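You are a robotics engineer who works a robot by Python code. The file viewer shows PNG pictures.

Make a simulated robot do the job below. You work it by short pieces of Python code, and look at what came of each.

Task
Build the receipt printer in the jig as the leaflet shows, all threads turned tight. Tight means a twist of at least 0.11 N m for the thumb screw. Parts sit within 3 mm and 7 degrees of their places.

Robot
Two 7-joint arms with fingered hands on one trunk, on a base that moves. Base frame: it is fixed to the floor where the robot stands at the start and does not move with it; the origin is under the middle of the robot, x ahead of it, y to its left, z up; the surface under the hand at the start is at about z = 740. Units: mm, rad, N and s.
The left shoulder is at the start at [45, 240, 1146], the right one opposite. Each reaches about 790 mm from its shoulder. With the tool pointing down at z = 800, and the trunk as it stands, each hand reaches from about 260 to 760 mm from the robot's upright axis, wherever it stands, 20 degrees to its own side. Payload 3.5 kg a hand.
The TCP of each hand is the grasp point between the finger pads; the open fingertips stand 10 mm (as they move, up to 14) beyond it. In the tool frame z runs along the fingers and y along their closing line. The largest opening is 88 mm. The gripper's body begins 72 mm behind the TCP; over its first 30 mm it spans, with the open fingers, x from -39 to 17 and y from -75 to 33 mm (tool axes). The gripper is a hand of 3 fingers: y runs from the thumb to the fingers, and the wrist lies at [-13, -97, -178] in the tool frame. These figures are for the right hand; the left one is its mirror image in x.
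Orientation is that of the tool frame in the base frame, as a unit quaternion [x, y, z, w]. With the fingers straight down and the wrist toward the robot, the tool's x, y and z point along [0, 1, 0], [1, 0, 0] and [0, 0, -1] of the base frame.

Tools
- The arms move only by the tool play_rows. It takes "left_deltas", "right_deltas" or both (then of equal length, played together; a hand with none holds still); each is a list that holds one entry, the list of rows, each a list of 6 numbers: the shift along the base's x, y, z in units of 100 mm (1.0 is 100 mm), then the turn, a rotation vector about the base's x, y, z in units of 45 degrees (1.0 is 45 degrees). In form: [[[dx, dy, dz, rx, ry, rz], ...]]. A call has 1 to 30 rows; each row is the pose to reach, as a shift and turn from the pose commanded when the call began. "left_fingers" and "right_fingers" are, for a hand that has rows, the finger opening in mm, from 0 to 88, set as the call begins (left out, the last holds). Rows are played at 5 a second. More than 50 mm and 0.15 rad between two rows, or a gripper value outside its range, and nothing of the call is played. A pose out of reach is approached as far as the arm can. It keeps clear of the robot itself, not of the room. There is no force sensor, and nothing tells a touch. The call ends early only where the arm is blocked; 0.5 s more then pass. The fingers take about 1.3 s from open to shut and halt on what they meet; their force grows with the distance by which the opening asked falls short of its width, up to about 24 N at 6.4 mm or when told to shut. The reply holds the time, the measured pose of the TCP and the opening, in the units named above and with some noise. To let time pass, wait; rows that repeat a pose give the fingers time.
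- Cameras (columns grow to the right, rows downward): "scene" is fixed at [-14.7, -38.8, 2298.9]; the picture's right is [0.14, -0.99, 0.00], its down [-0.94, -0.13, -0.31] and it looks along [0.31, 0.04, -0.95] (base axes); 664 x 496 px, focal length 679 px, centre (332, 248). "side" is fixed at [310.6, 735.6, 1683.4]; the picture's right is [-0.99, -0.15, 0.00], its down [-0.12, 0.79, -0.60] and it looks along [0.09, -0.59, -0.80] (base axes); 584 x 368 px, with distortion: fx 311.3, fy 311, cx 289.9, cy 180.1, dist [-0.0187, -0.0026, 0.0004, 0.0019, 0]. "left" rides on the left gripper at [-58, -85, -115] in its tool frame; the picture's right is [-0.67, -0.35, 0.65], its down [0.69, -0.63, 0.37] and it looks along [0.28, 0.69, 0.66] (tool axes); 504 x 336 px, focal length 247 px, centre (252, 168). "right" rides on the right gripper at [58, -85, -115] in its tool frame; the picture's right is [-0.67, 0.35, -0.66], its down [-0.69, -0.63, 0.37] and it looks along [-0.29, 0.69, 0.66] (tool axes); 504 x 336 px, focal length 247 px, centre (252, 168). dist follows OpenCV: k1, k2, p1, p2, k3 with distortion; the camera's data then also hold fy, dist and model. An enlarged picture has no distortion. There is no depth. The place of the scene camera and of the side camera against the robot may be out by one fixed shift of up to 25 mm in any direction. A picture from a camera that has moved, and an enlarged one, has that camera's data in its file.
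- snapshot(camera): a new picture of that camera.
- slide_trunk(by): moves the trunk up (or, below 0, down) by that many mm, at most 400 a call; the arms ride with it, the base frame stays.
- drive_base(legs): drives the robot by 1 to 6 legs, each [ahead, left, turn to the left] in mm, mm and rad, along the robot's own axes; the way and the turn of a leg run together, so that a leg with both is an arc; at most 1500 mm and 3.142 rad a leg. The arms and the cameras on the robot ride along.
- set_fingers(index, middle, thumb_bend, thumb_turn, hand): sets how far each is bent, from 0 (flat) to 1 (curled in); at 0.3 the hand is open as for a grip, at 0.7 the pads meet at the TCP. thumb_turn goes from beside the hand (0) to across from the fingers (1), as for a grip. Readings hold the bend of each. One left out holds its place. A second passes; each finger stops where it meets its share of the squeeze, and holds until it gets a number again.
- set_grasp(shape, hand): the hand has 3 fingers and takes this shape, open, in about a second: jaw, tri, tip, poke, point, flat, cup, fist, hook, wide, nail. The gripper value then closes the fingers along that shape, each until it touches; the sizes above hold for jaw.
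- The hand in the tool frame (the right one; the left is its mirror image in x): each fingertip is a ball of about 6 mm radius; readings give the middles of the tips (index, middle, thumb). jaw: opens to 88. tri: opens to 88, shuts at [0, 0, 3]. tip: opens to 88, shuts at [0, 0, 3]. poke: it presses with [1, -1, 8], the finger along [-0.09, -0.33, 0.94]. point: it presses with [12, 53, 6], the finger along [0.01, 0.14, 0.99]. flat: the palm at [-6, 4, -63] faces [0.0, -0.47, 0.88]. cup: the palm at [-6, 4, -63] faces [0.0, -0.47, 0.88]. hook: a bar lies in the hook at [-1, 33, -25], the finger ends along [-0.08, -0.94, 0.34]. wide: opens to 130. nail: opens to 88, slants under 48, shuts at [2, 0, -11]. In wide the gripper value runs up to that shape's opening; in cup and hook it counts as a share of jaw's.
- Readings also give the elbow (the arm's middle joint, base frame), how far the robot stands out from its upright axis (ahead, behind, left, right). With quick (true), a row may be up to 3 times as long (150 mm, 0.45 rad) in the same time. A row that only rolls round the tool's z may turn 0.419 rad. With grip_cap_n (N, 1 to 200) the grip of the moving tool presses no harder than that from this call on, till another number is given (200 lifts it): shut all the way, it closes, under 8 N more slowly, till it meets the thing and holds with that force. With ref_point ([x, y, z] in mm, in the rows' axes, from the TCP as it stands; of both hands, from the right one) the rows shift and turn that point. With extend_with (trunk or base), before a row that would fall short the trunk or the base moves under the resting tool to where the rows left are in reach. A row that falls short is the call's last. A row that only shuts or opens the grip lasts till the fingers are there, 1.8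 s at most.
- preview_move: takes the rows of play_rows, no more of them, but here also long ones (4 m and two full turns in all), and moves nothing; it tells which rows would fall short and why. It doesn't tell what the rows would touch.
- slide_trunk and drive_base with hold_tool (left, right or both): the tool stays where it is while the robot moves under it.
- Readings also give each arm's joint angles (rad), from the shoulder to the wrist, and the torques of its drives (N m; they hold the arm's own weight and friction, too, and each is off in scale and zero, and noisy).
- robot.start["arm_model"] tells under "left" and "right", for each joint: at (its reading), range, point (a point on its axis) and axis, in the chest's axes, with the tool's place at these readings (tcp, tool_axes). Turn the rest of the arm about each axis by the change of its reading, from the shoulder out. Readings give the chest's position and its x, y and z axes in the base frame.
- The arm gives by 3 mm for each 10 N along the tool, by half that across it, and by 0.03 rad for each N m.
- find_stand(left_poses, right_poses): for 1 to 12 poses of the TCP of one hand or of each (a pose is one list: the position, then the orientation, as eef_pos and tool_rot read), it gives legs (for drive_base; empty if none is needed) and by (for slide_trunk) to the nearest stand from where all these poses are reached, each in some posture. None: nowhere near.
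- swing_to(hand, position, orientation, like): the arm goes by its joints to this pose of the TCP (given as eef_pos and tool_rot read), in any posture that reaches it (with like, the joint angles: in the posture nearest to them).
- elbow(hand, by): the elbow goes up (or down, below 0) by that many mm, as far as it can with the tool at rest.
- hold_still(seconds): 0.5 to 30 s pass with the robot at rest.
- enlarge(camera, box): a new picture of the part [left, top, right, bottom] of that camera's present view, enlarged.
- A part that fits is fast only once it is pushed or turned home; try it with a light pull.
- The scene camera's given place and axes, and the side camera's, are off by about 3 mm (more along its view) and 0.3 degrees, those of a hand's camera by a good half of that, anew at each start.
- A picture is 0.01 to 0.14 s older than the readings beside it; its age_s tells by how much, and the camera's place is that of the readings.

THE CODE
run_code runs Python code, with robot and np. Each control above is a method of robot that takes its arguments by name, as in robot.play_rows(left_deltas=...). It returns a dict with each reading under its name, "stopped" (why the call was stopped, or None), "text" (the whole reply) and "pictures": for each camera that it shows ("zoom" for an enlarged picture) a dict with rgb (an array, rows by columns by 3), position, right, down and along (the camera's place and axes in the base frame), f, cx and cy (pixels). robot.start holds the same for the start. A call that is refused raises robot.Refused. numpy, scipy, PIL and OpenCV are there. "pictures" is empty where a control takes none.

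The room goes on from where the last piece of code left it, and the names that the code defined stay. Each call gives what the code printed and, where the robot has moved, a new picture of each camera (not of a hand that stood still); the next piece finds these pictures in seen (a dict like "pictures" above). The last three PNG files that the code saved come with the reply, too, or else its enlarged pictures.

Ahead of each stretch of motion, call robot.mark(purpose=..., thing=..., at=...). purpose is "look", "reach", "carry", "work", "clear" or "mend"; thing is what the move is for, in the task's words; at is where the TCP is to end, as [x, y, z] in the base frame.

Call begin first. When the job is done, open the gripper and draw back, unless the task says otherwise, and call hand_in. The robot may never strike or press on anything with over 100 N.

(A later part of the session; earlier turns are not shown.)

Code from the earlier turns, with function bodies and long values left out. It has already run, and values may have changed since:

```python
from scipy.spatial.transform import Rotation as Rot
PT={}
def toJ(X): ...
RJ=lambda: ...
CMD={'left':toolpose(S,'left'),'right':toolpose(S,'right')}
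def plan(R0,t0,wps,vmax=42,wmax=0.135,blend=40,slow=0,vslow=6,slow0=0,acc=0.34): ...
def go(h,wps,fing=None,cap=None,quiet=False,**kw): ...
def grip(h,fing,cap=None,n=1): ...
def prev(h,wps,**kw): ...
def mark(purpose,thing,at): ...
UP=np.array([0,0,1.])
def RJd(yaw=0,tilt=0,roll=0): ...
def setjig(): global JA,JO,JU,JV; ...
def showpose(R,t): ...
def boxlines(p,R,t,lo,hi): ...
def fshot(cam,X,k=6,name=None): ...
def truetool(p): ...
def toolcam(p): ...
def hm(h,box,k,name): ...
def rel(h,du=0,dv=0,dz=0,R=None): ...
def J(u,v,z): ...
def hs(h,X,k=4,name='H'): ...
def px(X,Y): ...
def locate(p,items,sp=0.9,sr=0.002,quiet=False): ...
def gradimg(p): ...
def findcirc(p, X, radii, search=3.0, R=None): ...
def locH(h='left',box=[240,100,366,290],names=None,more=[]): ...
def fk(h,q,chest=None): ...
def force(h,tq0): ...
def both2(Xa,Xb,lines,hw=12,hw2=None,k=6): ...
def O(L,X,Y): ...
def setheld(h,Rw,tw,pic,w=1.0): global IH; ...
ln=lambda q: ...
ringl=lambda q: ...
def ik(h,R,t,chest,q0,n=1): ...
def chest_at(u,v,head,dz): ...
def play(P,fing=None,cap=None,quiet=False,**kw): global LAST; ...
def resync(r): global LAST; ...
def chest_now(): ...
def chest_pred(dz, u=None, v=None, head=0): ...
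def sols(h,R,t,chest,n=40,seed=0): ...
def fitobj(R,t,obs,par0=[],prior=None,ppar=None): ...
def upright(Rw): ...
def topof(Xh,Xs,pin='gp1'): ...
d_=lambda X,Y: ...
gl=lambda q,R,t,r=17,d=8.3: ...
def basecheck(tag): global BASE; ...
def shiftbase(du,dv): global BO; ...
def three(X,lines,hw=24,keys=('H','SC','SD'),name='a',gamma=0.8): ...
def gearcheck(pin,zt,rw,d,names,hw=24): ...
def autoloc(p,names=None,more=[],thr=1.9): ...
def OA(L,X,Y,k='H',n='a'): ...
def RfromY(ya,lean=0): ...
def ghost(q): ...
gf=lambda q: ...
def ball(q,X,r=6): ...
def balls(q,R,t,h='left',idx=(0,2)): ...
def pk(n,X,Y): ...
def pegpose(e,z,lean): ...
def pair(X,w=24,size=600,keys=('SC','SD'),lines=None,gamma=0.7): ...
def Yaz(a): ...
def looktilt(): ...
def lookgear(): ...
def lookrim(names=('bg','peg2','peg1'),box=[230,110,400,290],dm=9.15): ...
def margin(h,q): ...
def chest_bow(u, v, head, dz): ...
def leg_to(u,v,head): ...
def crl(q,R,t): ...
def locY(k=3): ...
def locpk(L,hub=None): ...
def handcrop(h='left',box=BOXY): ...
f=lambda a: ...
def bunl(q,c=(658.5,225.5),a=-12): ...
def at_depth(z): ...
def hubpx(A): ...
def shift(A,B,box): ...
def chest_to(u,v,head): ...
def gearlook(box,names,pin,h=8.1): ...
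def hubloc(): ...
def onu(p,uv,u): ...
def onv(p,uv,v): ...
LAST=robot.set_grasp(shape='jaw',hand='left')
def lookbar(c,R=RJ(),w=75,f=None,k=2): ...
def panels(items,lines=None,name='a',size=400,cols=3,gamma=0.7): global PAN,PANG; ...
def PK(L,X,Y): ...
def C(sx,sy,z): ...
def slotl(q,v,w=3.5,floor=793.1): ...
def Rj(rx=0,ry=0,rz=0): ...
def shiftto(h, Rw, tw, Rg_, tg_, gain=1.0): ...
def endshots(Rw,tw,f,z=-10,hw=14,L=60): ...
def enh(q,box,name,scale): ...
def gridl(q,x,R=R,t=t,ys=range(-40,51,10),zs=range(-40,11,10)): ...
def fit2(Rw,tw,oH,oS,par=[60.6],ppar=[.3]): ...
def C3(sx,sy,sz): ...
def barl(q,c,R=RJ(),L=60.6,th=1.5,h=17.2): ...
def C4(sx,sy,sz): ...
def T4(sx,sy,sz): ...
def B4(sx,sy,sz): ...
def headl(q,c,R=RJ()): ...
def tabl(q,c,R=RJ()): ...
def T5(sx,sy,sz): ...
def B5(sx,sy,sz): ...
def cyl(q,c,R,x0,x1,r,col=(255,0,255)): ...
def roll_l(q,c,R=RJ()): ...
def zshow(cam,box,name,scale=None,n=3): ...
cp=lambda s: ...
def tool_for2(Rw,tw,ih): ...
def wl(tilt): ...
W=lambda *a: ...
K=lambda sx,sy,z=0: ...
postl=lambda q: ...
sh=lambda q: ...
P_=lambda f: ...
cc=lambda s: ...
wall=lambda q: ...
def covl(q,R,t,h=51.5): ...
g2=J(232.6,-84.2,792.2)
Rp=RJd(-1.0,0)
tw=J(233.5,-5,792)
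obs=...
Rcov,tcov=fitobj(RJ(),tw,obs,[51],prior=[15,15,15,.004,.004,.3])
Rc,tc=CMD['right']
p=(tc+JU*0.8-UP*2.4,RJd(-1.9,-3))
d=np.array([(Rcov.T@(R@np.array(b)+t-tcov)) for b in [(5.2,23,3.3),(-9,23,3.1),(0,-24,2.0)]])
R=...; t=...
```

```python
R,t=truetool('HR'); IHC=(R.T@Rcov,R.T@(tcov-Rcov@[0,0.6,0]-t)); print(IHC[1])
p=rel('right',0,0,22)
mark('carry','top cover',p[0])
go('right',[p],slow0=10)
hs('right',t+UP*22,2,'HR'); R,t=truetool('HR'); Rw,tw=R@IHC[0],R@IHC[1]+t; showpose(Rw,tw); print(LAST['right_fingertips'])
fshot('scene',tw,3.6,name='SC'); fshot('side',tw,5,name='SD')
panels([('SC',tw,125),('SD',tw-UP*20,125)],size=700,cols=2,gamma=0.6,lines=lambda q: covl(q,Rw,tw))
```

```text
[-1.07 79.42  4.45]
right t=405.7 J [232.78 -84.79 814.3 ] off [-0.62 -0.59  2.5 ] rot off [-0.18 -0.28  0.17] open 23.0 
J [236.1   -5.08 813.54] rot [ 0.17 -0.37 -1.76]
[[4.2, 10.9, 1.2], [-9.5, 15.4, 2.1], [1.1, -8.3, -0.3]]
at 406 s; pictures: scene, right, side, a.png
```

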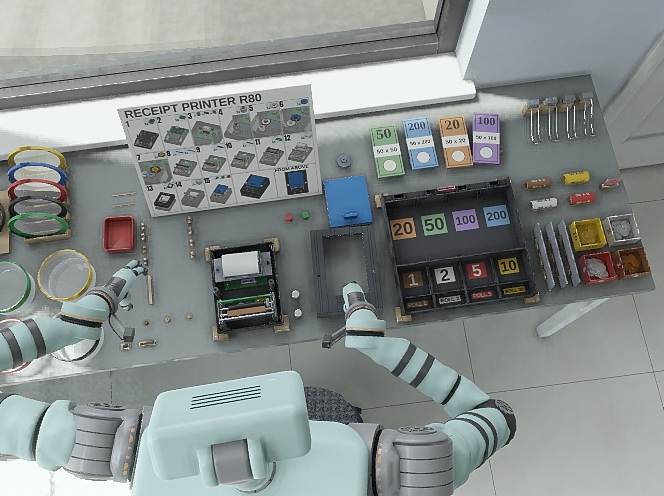

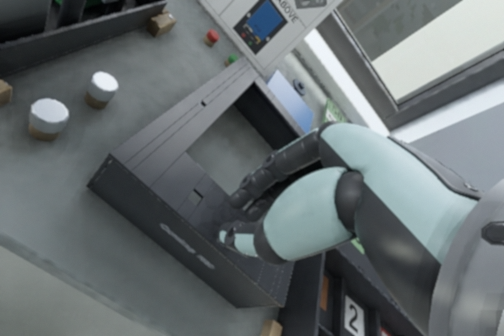

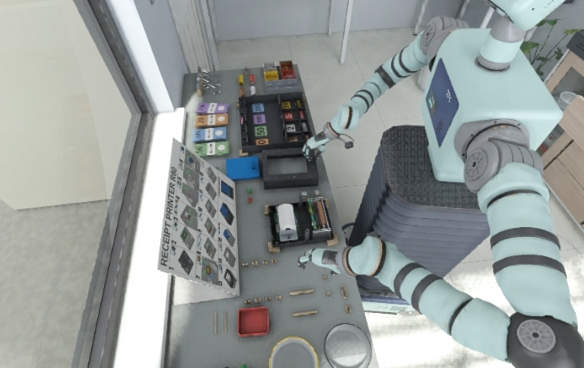

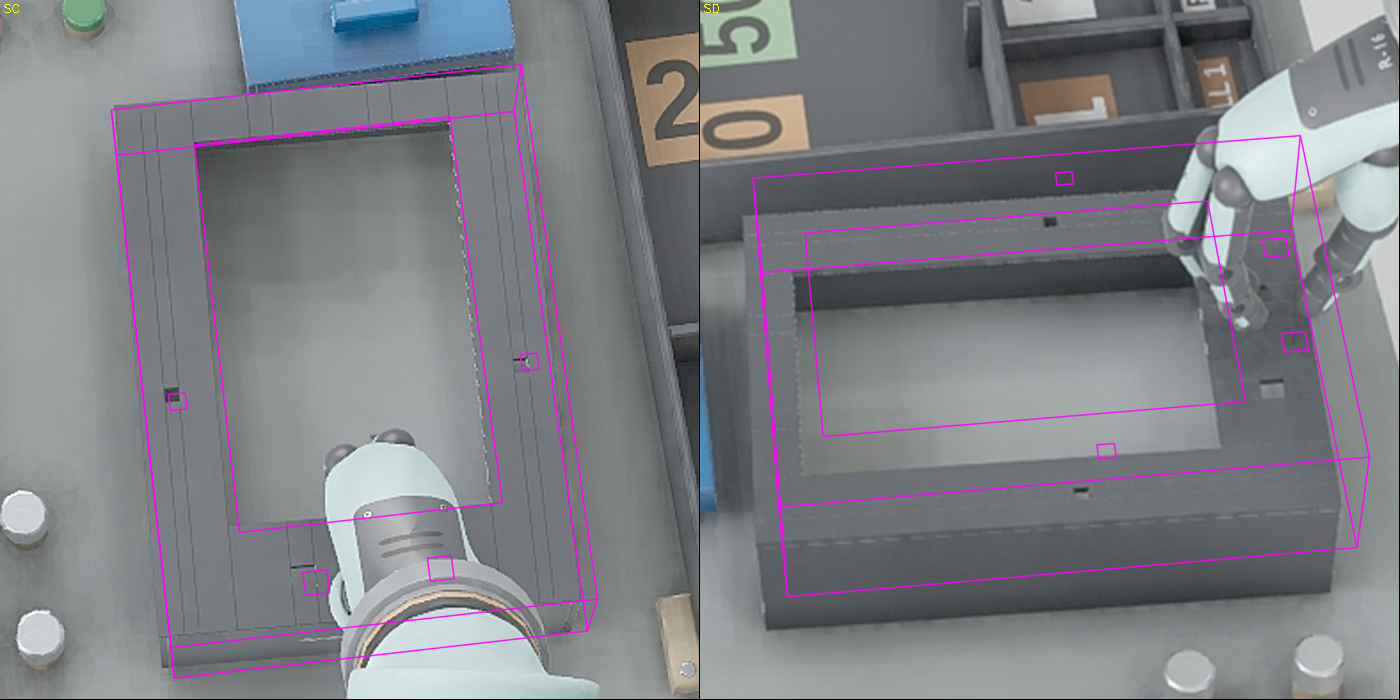

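```python
tw=J(234,-2,792)
fshot('scene',tw,3.6,name='SC'); fshot('side',tw,5,name='SD')
panels([('SC',tw,125),('SD',tw-UP*20,125)],size=700,cols=2,gamma=0.6)
```

```text
at 406 s; pictures: a.png
```

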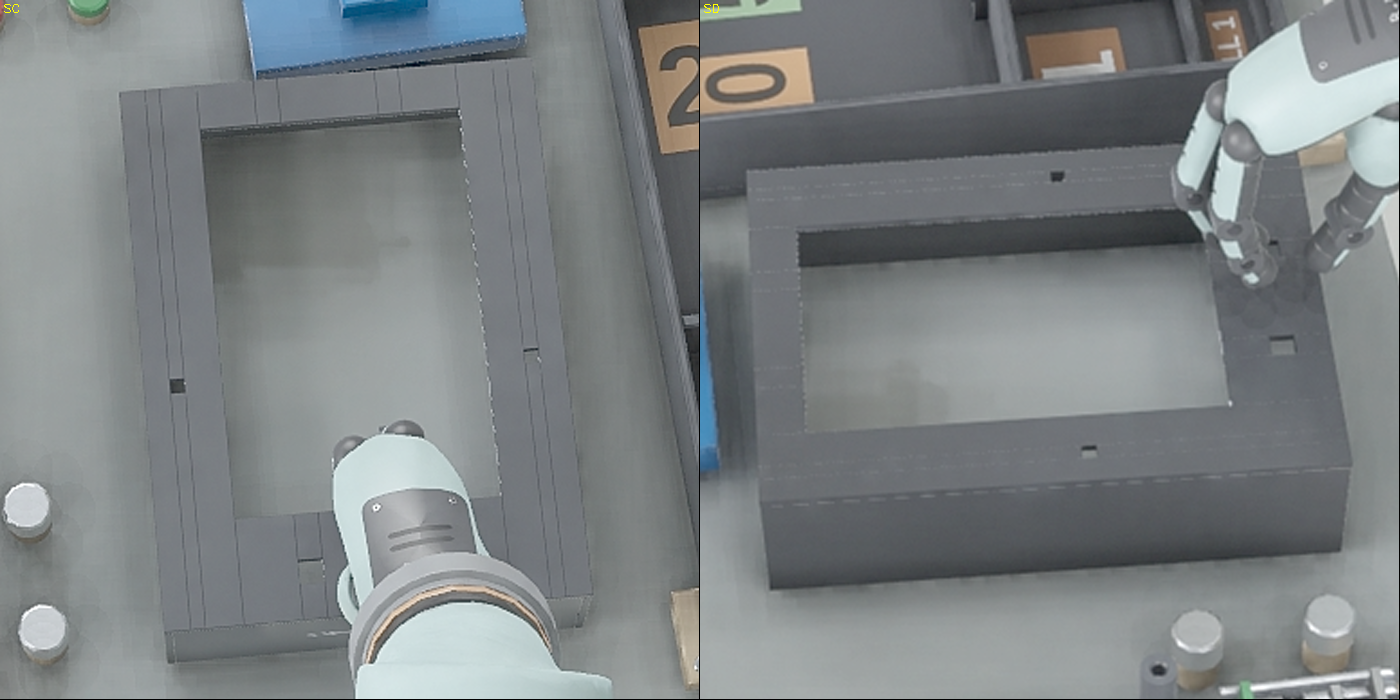

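```python
obs=[PK((-75,100,0),120,92),PK((75,100,0),531,57),PK((-75,-100,0),163,632),PK((75,-100,0),594,594),PK((-46.6,83.1,0),201,130),PK((46.6,83.1,0),460,108),PK((-46.6,-61.8,0),233,519),PK((46.6,-61.8,0),501,496),PK((-63,-11.9,0),177,386),PK((63,-11.9,0),531,355),
PK((75,100,0),747,170),PK((-75,100,0),761,502),PK((-75,-100,0),1352,464),PK((-75,100,-51),770,589),PK((-75,-100,-51),1340,550),PK((-46.6,83.1,0),807,432),PK((46.6,83.1,0),797,230),PK((-46.6,-61.8,0),1230,405),PK((-63,-11.9,0),1089,452),PK((63,-11.9,0),1057,176)]
Rcov,tcov=fitobj(RJ(),tw,obs,prior=[15,15,15,.002,.002,.3])
yaw=np.degrees(Rot.from_matrix(RJ().T@Rcov).as_rotvec()[2])
gp=tcov+Rcov@[-1.5,-80.9,0]; gp[2]=792.3
Rp=RJd(yaw,-2.5)
zt=792.3-5.6+3.3-1.0   # finger balls 5.6 under the top
tg=gp+UP*(zt-792.3-2.3)+JU*1.2+JV*1.3
Rc,tc=CMD['right']
mark('mend','top cover',tg)
h1=tg.copy(); h1[2]=tc[2]-3
play({'right':plan(Rc,tc,[(h1,Rp)],slow=20,vslow=2)+plan(Rp,h1,[(tg,Rp)],slow=12,vslow=6)},{'right':52})
hs('right',tg,3,'HR'); R,t=truetool('HR'); print(toJ(t))
d=np.array([(Rcov.T@(R@np.array(b)+t-tcov)) for b in [(5.2,23,3.3),(-9,23,3.1),(0,-24,2.0)]]); print(d.round(1))
if -7.2<d[:2,2].mean()<-4.6:
    grip('right',31,cap=12,n=2)
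    hs('right',t,3,'HR'); R,t=truetool('HR'); print(toJ(t),LAST['right_fingertips']); print([(Rcov.T@(R@b+t-tcov)).round(1) for b in LAST['right_fingertips']])
fshot('side',t,6,name='SD2')
panels([('SD2',t+JV*5,40),('HR',t,42)],size=600,cols=2,gamma=0.6,lines=lambda q: covl(q,Rcov,tcov)+balls(q,R,t,'right',(0,1,2)))
```

```text
res/sigma [-1.   0.8 -0.1  1.4  1.7 -0.6 -2.6  0.4  0.5 -0.1 -3.   0.4  4.1 -0.9 -1.7 -0.7  1.   0.   0.   1.   0.2  1.7 -1.5 -0.2 -0.7 -1.5 -0.   0.7  1.   1.7  0.  -0.  -0.4
 -4.2 -0.6 -0.6 -0.  -0.2  0.8  1.2] par []
J [235.24   1.7  792.29] rot [ 0.03 -0.18 -3.27]
right t=408.3 J [228.94 -78.42 788.3 ] off [-1.4  -0.74  1.6 ] rot off [-0.23 -0.1   0.4 ] open 52.0 
[228.54 -78.17 788.35]
[[  -7.5  -57.    -6.3]
 [   6.7  -57.    -6.1]
 [  -2.  -104.    -6.8]]
right t=410.2 J [228.94 -78.42 788.2 ] off [-1.4  -0.74  1.5 ] rot off [-0.58 -0.2   0.14] open 31.6 
[228.83 -77.78 787.95] [[5.2, 20.7, 4.0], [-9.2, 21.4, 2.1], [0.3, -24.1, 2.3]]
[array([ -7.2, -58.9,  -7.6]), array([  7.2, -58.2,  -5.6]), array([  -2.1, -103.7,   -7.4])]
at 410 s; pictures: scene, right, side, a.png
```

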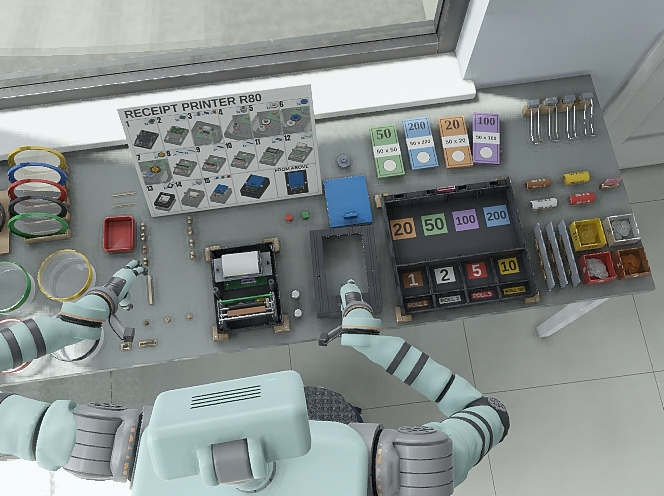

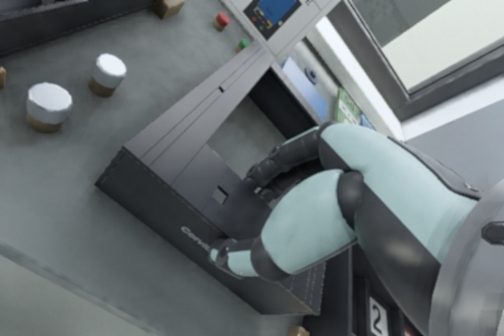

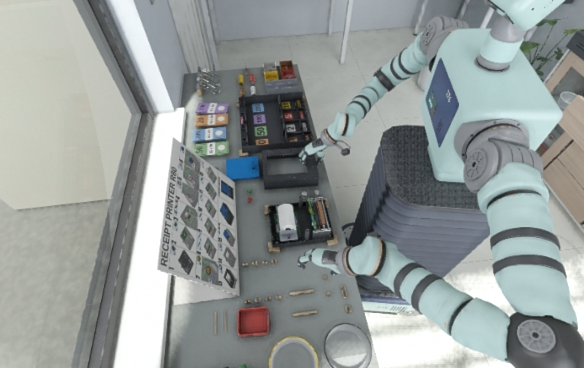

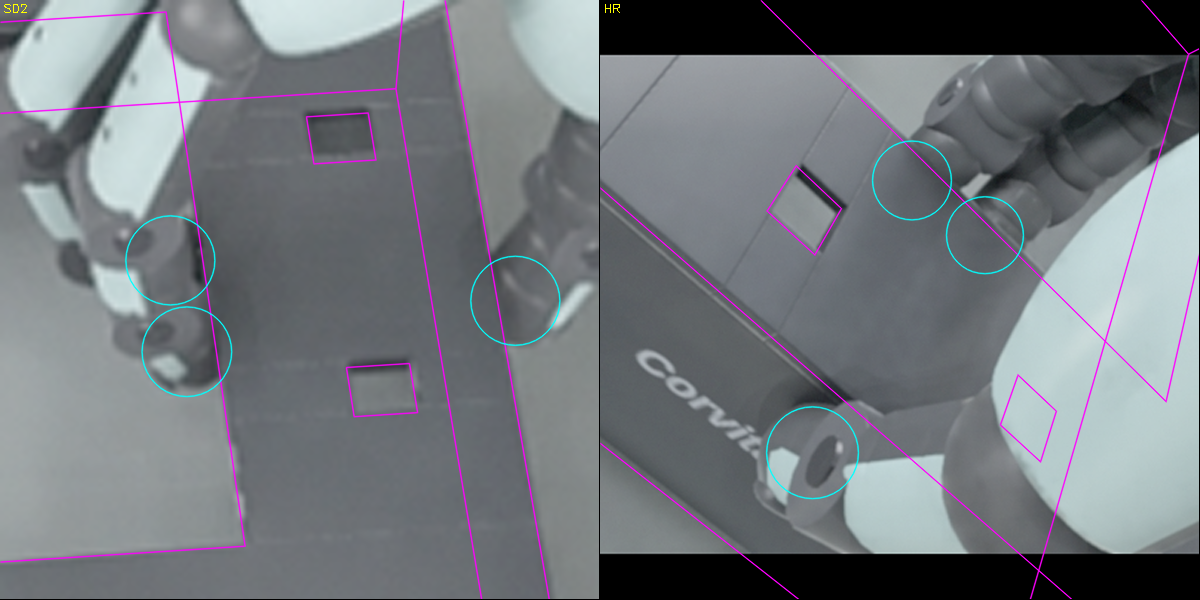

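```python
grip('right',29.5,cap=12,n=2); print(LAST['right_fingertips'])
hs('right',t,3,'HR'); R,t=truetool('HR'); IHC=(R.T@Rcov,R.T@(tcov-t)); print(IHC[1])
p=rel('right',0,0,22)
mark('carry','top cover',p[0])
go('right',[p],slow0=10)
hs('right',t+UP*22,2,'HR'); R,t=truetool('HR'); Rw,tw=R@IHC[0],R@IHC[1]+t; showpose(Rw,tw); print(LAST['right_fingertips'])
fshot('scene',tw,3.6,name='SC'); fshot('side',tw,5,name='SD')
panels([('SC',tw,125),('SD',tw-UP*20,125)],size=700,cols=2,gamma=0.6,lines=lambda q: covl(q,Rw,tw))
```

```text
right t=411.1 J [229.03 -78.45 788.  ] off [-1.3  -0.76  1.3 ] rot off [-0.58 -0.2   0.14] open 30.7 
[[4.5, 22.0, 3.9], [-9.1, 22.1, 3.3], [-0.2, -22.9, 3.2]]
[-2.04 79.87 -1.72]
right t=412.2 J [228.79 -77.86 810.9 ] off [-1.54 -0.17  2.2 ] rot off [-0.58 -0.2   0.14] open 31.0 
J [235.08   2.63 815.82] rot [-0.03 -0.22 -3.31]
[[4.5, 22.0, 3.9], [-9.1, 22.1, 3.3], [-0.2, -22.9, 3.2]]
at 412 s; pictures: scene, right, side, a.png
```

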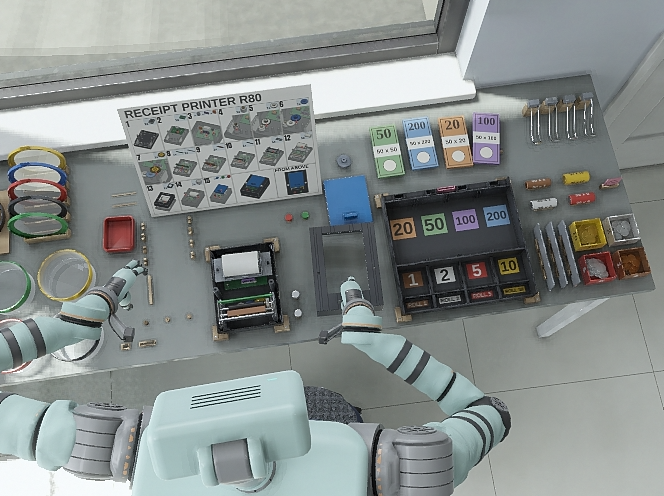

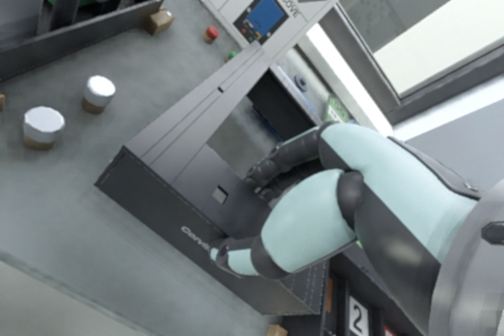

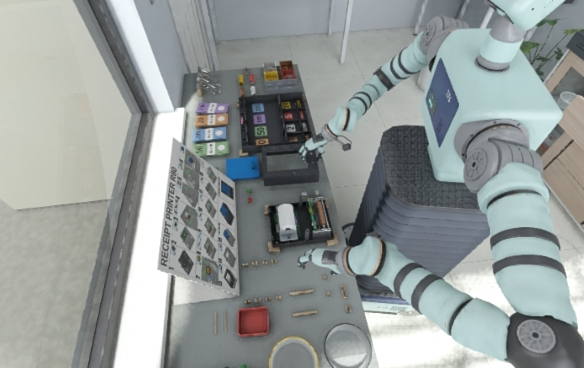

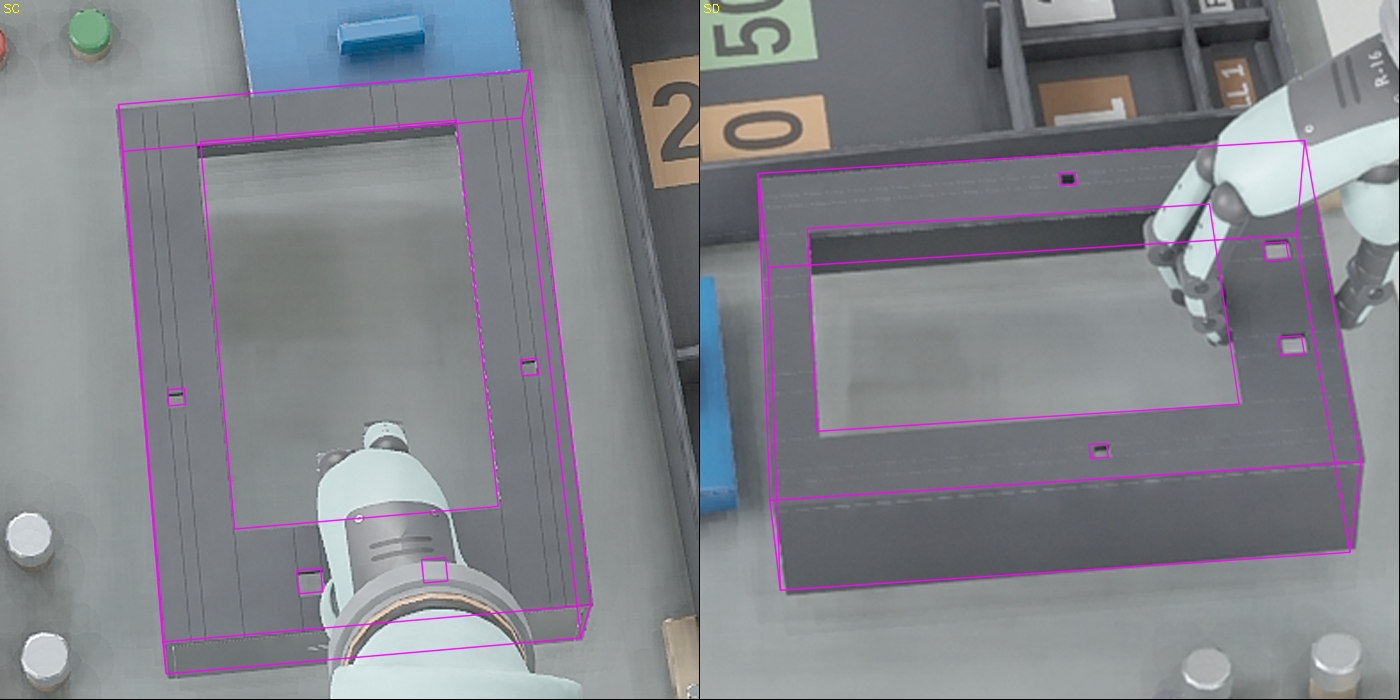

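```python
Rw,tw=Rj(-0.2,-0.1,-3.3),J(235.0,2.2,815.3)
R,t=truetool('HR'); IHC=(R.T@Rw,R.T@(tw-t))
CB=J(-0.5,-0.1,0)
pA=shiftto('right',Rw,tw,Rj(0,0,-2.5),J(228,0,903)); pB=shiftto('right',Rw,tw,RJ(),CB+UP*905); pC=shiftto('right',Rw,tw,RJ(),CB+UP*879)
wps=[pA+(35,),pB+(14,),pC]
kw=dict(vmax=30,acc=0.22,slow=10,vslow=6)
r=prev('right',wps+[(pC[0]-UP*60,pC[1])],**kw)
if 'every row' in r['text']:
    mark('carry','top cover',pC[0])
    go('right',wps,**kw)
    hs('right',CMD['right'][1],2,'HR'); R,t=truetool('HR'); Rw,tw=R@IHC[0],R@IHC[1]+t; showpose(Rw,tw); print(LAST['right_fingertips'])
    fshot('scene',tw,3.6,name='SC'); fshot('side',tw,4.5,name='SD')
    panels([('SC',tw,125),('SD',tw-UP*20,125)],size=700,cols=2,gamma=0.6)
```

```text
18 rows: every row is in reach
right fingertips at the last pose, as now bent (base frame): [[312.0, 208.0, 810.0], [317.0, 195.0, 812.0], [272.0, 191.0, 809.0]]
right t=415.9 J [ -1.71 -80.6  873.4 ] off [-1.14 -0.5   1.27] rot off [-0.27 -0.3   0.28] open 31.6 
J [ -0.49  -0.84 878.82] rot [ 0.35 -0.05  0.13]
[[4.4, 21.2, 2.9], [-9.4, 19.4, 2.6], [0.2, -23.2, 2.4]]
at 416 s; pictures: scene, right, side, a.png
```

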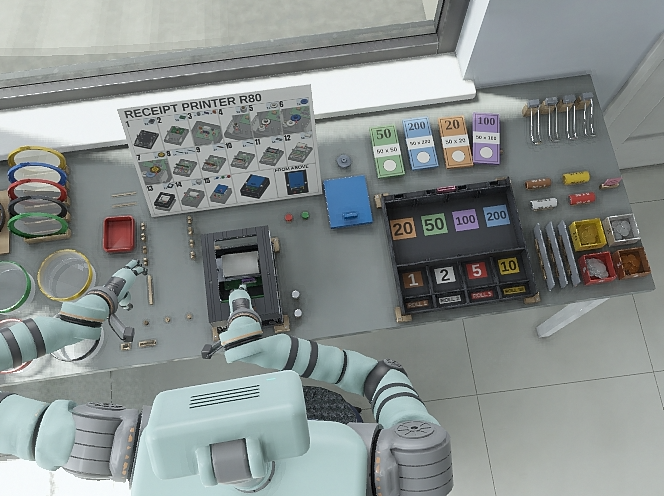

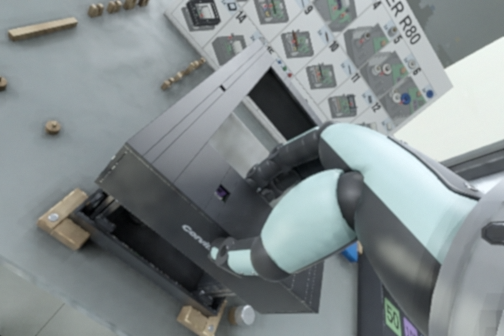

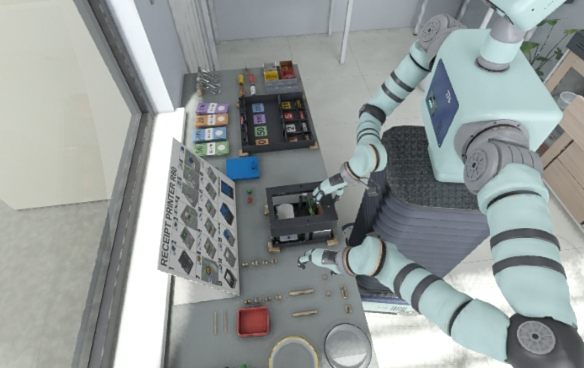

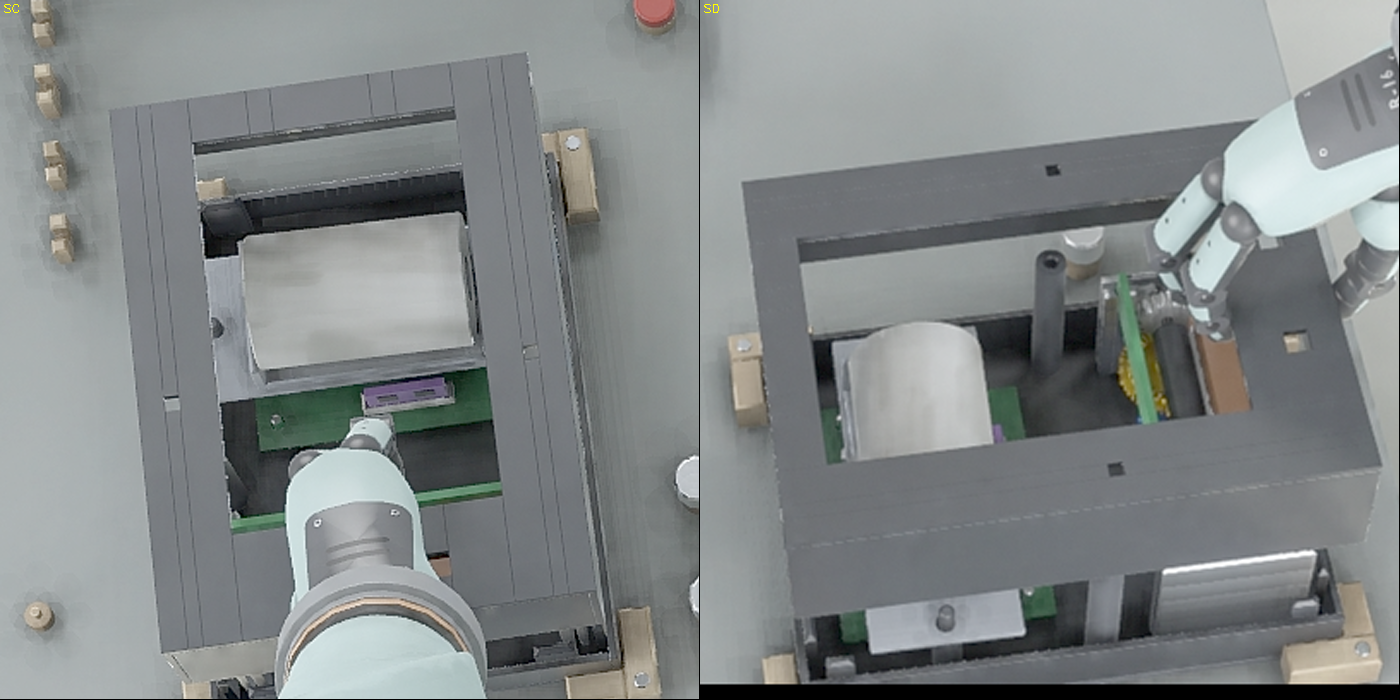

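```python
obs=[PK((-75,100,0),109,110),PK((75,100,0),526,52),PK((-75,-100,0),161,654),PK((75,-100,0),593,591),PK((-46.6,83.1,0),191,144),PK((46.6,83.1,0),454,107),PK((-46.6,-61.8,0),232,534),PK((46.6,-61.8,0),503,495),PK((-63,-11.9,0),171,403),PK((63,-11.9,0),531,352),
PK((75,100,0),742,182),PK((-75,100,0),786,549),PK((-75,-100,0),1381,464),PK((-75,100,-51),794,615),PK((-75,-100,-51),1366,539),PK((-46.6,83.1,0),827,464),PK((46.6,83.1,0),797,239),PK((-46.6,-61.8,0),1252,410),PK((-63,-11.9,0),1116,469),PK((63,-11.9,0),1052,170)]
Rw,tw=fitobj(Rw,tw,obs,prior=[15,15,15,.1,.1,.1])
print([(Rw.T@(R@b+t-tw)).round(1) for b in LAST['right_fingertips']])
print(toJ(PT['postL']),toJ(PT['postR']))
# base outline as it stands, from the picture taken before the cover came
panels([('c_back',J(-70,95,770),20),('c_back',J(70,95,770),20),('c_mech',J(-70,-95,770),20),('c_mech',J(70,-95,770),20),('d_back',J(-70,95,770),20),('d_back',J(70,95,770),20),('d_mech',J(-70,-95,770),20),('d_mech',J(70,-95,770),20)],size=300,cols=4,gamma=0.45,lines=lambda q: boxlines(q,RJ(),CB+UP*769.6,(-75,-100,-28),(75,100,0)))
```

```text
res/sigma [ 0.3  0.4 -0.6  0.8  0.  -1.7  3.4 -2.2  2.7 -1.  -2.1  0.2  1.  -0.4 -3.7  0.1  1.3  0.2 -1.5  0.2  0.1 -1.2  0.5 -4.3  0.9  2.4  2.1  4.  -0.8  1.2  0.6  1.   0.1
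  0.  -0.5 -2.2 -0.8  0.7  1.4 -0.8] par []
J [ -0.79   0.23 880.67] rot [-0.59  0.52  0.31]
[array([ -6. , -59. ,  -9.2]), array([  7.8, -60.8,  -8.8]), array([  -1.8, -103.3,  -11. ])]
[-63.55 -12.22 819.89] [ 62.5  -12.04 819.92]
at 416 s; pictures: a.png
```

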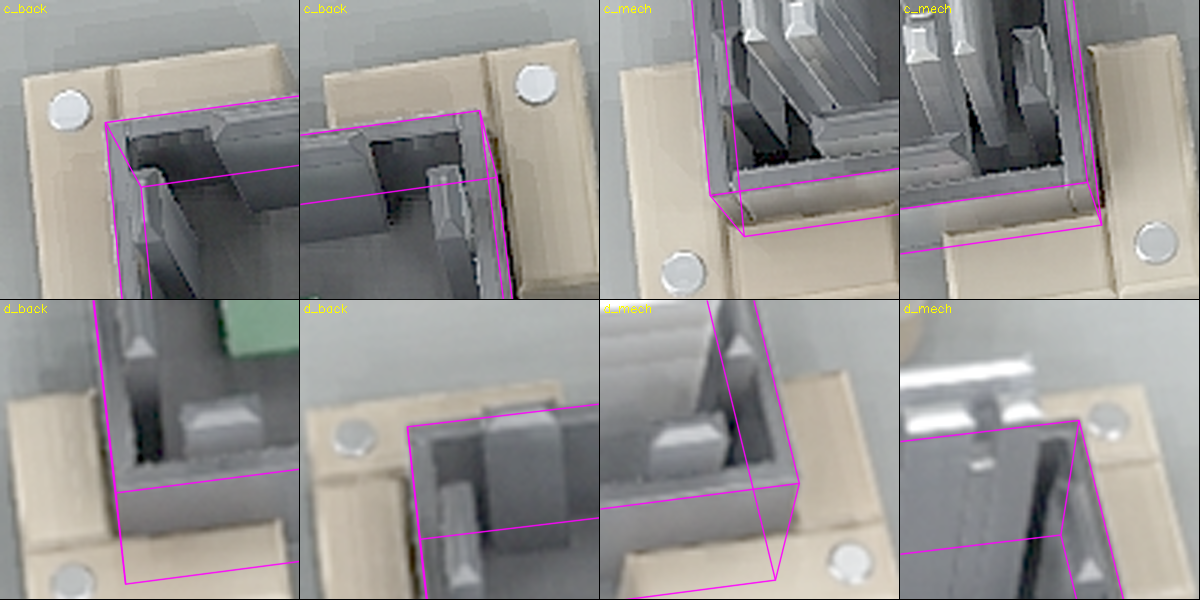

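```python
R,t=truetool('HR'); IHC=(R.T@Rw,R.T@(tw-t))
p1=shiftto('right',Rw,tw,RJ(),CB+UP*872,gain=0.5); p2=(p1[0]-UP*39,p1[1])
mark('carry','top cover',p2[0])
go('right',[p1+(3,),p2],vmax=12,slow=10,vslow=5)
hs('right',CMD['right'][1],2,'HR'); R,t=truetool('HR'); Rw,tw=R@IHC[0],R@IHC[1]+t; showpose(Rw,tw); print(LAST['right_fingertips'])
def covshots(tw,lines=None):
    for k,X in(('SC',tw+JV*50),('SC2',tw-JV*60)): fshot('scene',X,5,name=k)
    fshot('side',tw+JV*50-UP*25-JU*20,6,name='SD'); fshot('side',tw-JV*50-UP*25-JU*20,6,name='SD2')
    P=lambda a,b,z=0: tw+RJ()@[a,b,z]
    panels([('SC',P(-68,93),18),('SC',P(68,93),18),('SC2',P(-70,-98,-15),22),('SC2',P(70,-98,-15),22),('SD',P(-75,95,-32),26),('SD',P(70,93),18),('SD2',P(-75,-95,-32),26),('SD2',P(-60,-12,0),18)],size=350,cols=4,gamma=0.5,lines=lines)
covshots(tw,lambda q: covl(q,Rw,tw,51))
```

```text
right t=418.0 J [ -2.45 -81.   825.3 ] off [-1.67 -0.83  1.67] rot off [-0.36 -0.26  0.17] open 29.9 
J [ -0.68  -0.41 833.21] rot [-0.08  0.13 -0.2 ]
[[5.5, 20.9, 4.4], [-9.4, 19.4, 2.6], [0.2, -23.2, 2.4]]
at 418 s; pictures: scene, right, side, a.png
```

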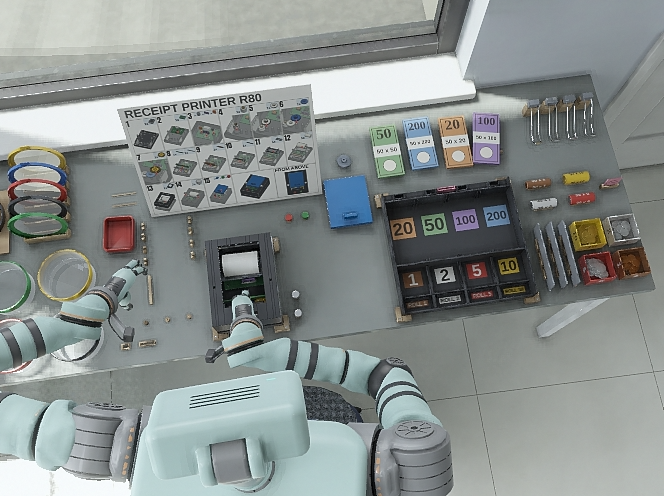

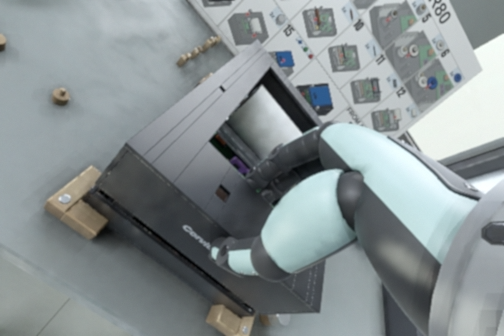

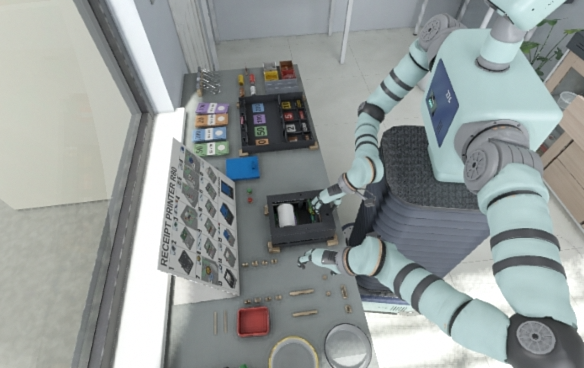

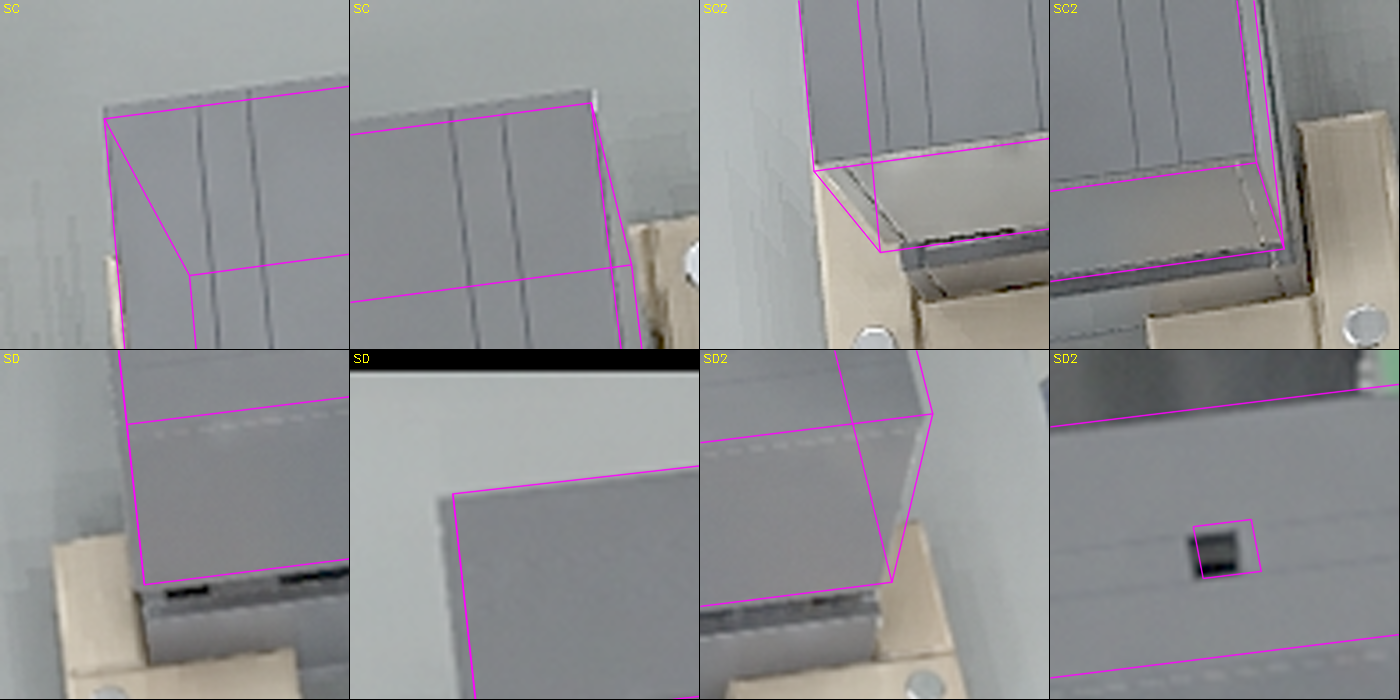

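```python
p1=rel('right',0.1,-0.7,-1.5); p2=rel('right',0.1,-0.7,-7.5)
mark('carry','top cover',p2[0])
go('right',[p1+(0.7,),p2],slow=10,vslow=2.5)
hs('right',CMD['right'][1],2,'HR'); R,t=truetool('HR'); Rw,tw=R@IHC[0],R@IHC[1]+t; showpose(Rw,tw); print(LAST['right_fingertips'])
g=CB+UP*825
covshots(g,lambda q: covl(q,RJ(),g,51))
```

```text
right t=419.1 J [ -2.62 -80.85 816.9 ] off [-1.93  0.02  0.77] rot off [-0.36 -0.26  0.17] open 31.3 
J [ -0.04  -0.02 824.7 ] rot [-0.09  0.11 -0.13]
[[4.4, 20.8, 3.3], [-9.3, 21.1, 1.9], [0.2, -23.2, 2.4]]
at 419 s; pictures: scene, right, side, a.png
```

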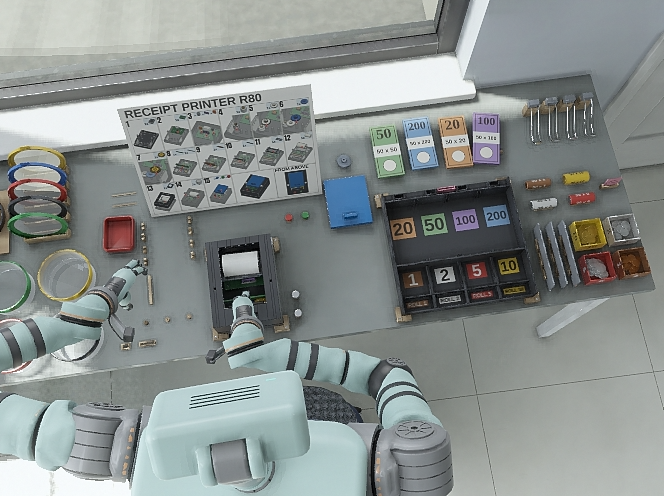

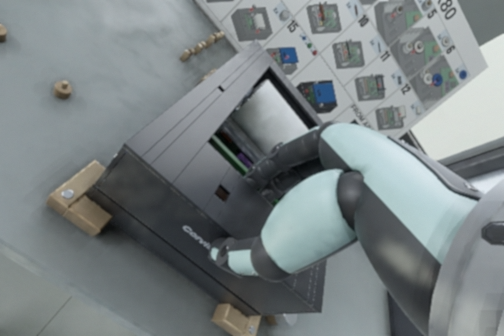

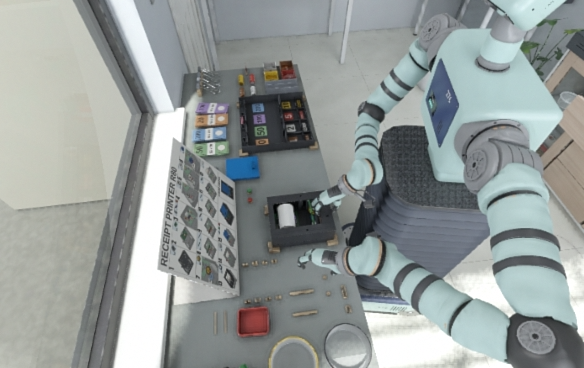

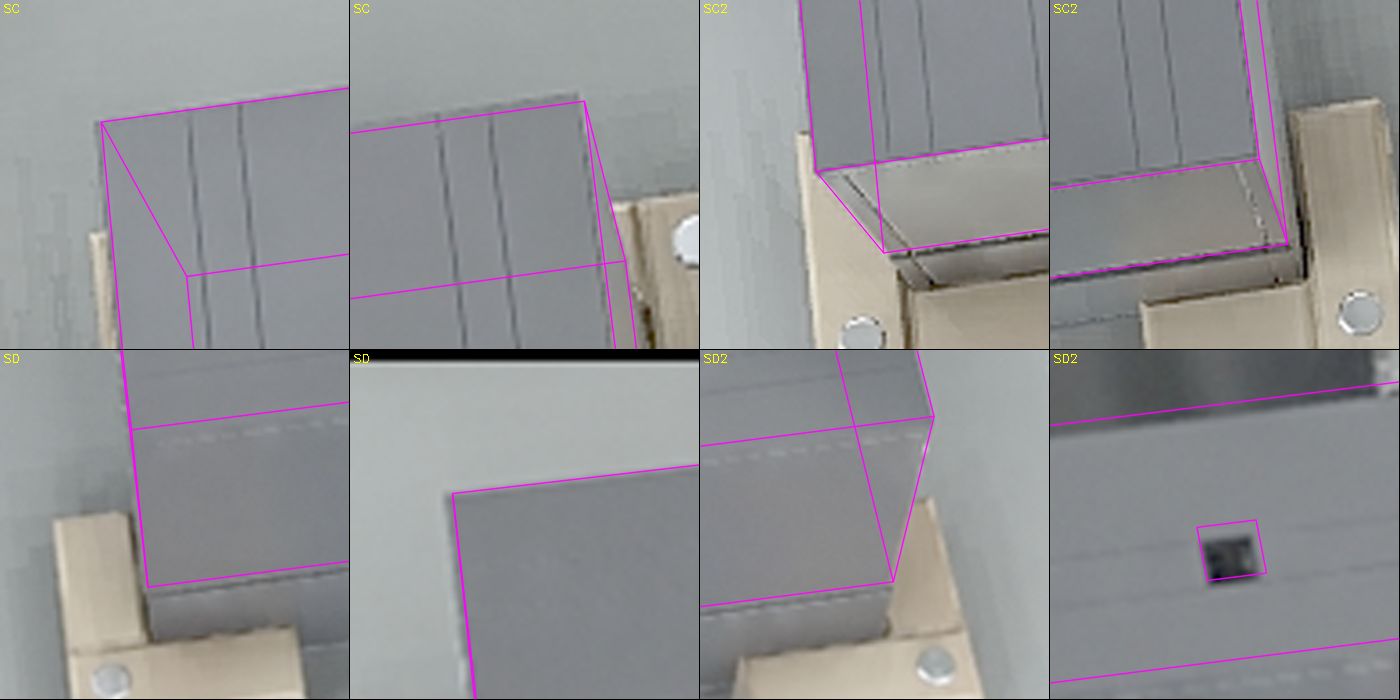

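```python
p=rel('right',0,0,-1.2)
mark('carry','top cover',p[0])
play({'right':[p]})
mark('clear','top cover',p[0])
grip('right',48,n=1)
g=CB+UP*821.5
covshots(g,lambda q: covl(q,RJ(),g,51.5))
```

```text
right t=419.9 J [ -3.12 -80.8  816.5 ] off [-2.44  0.07  1.57] rot off [-0.19 -0.28  0.01] open 31.7 
right t=421.1 J [ -2.37 -80.72 817.3 ] off [-1.68  0.16  2.37] rot off [-0.1  -0.22  0.17] open 46.6
at 421 s; pictures: scene, right, side, a.png
```

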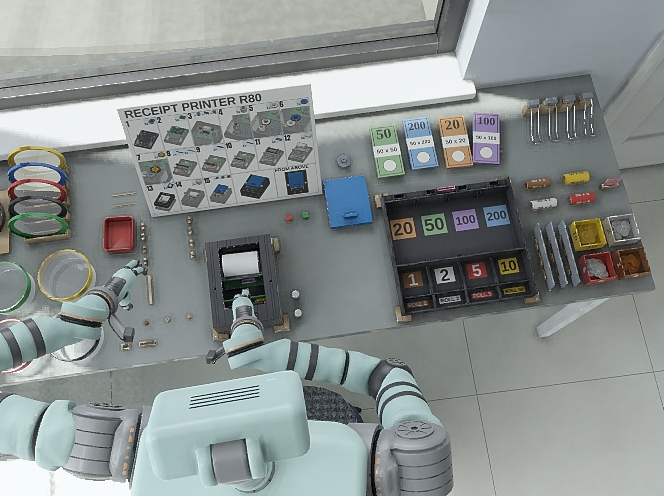

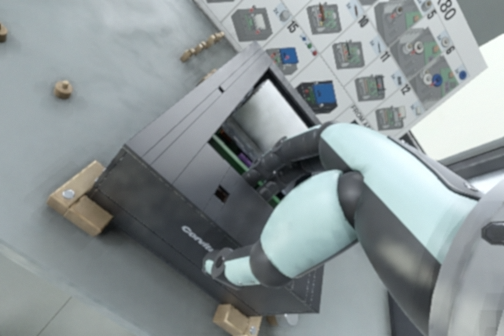

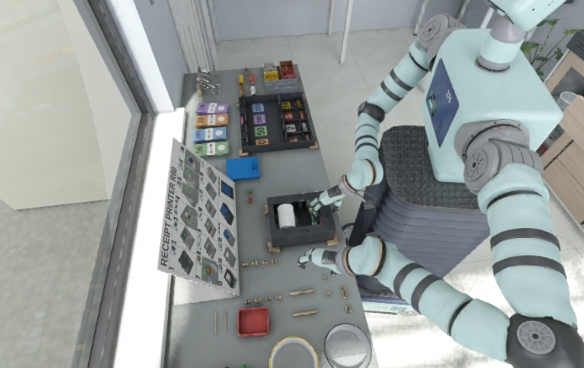

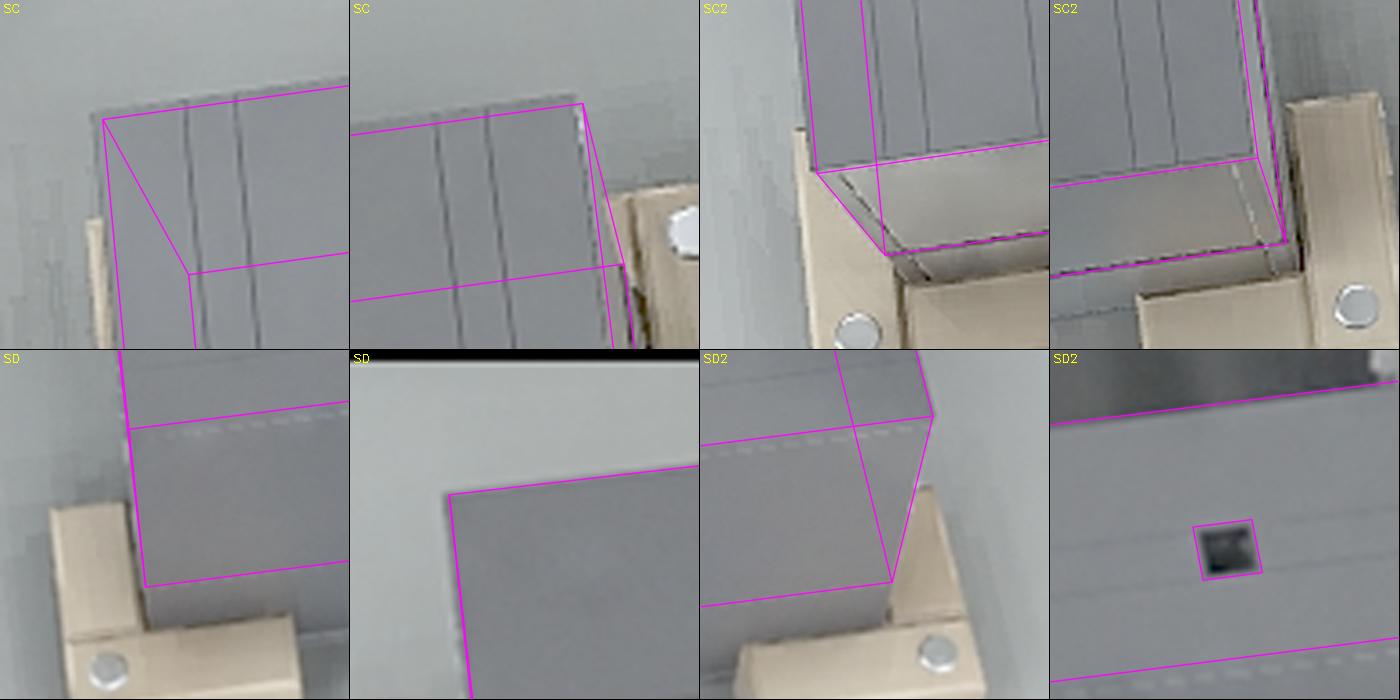

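```python
hs('left',J(-75,70,770),5,'H'); hs('right',J(-50,-100,770),4,'HR')
for n,v in(('A',-34.5),('B',-80)):
    X=J(112.5,v,760)
fshot('scene',J(112.5,-57,760),6,name='SC'); fshot('side',J(112.5,-57,760),6,name='SD')
panels([('H',J(-75,70,770),35),('HR',J(-50,-100,770),35),('SC',J(112.5,-57,760),45),('d_scr',J(112.5,-34.5,758),20),('d_scr',J(112.5,-80,758),20),('c_scr',J(112.5,-57,758),40)],gamma=0.55)
```

```text
at 421 s; pictures: a.png
```

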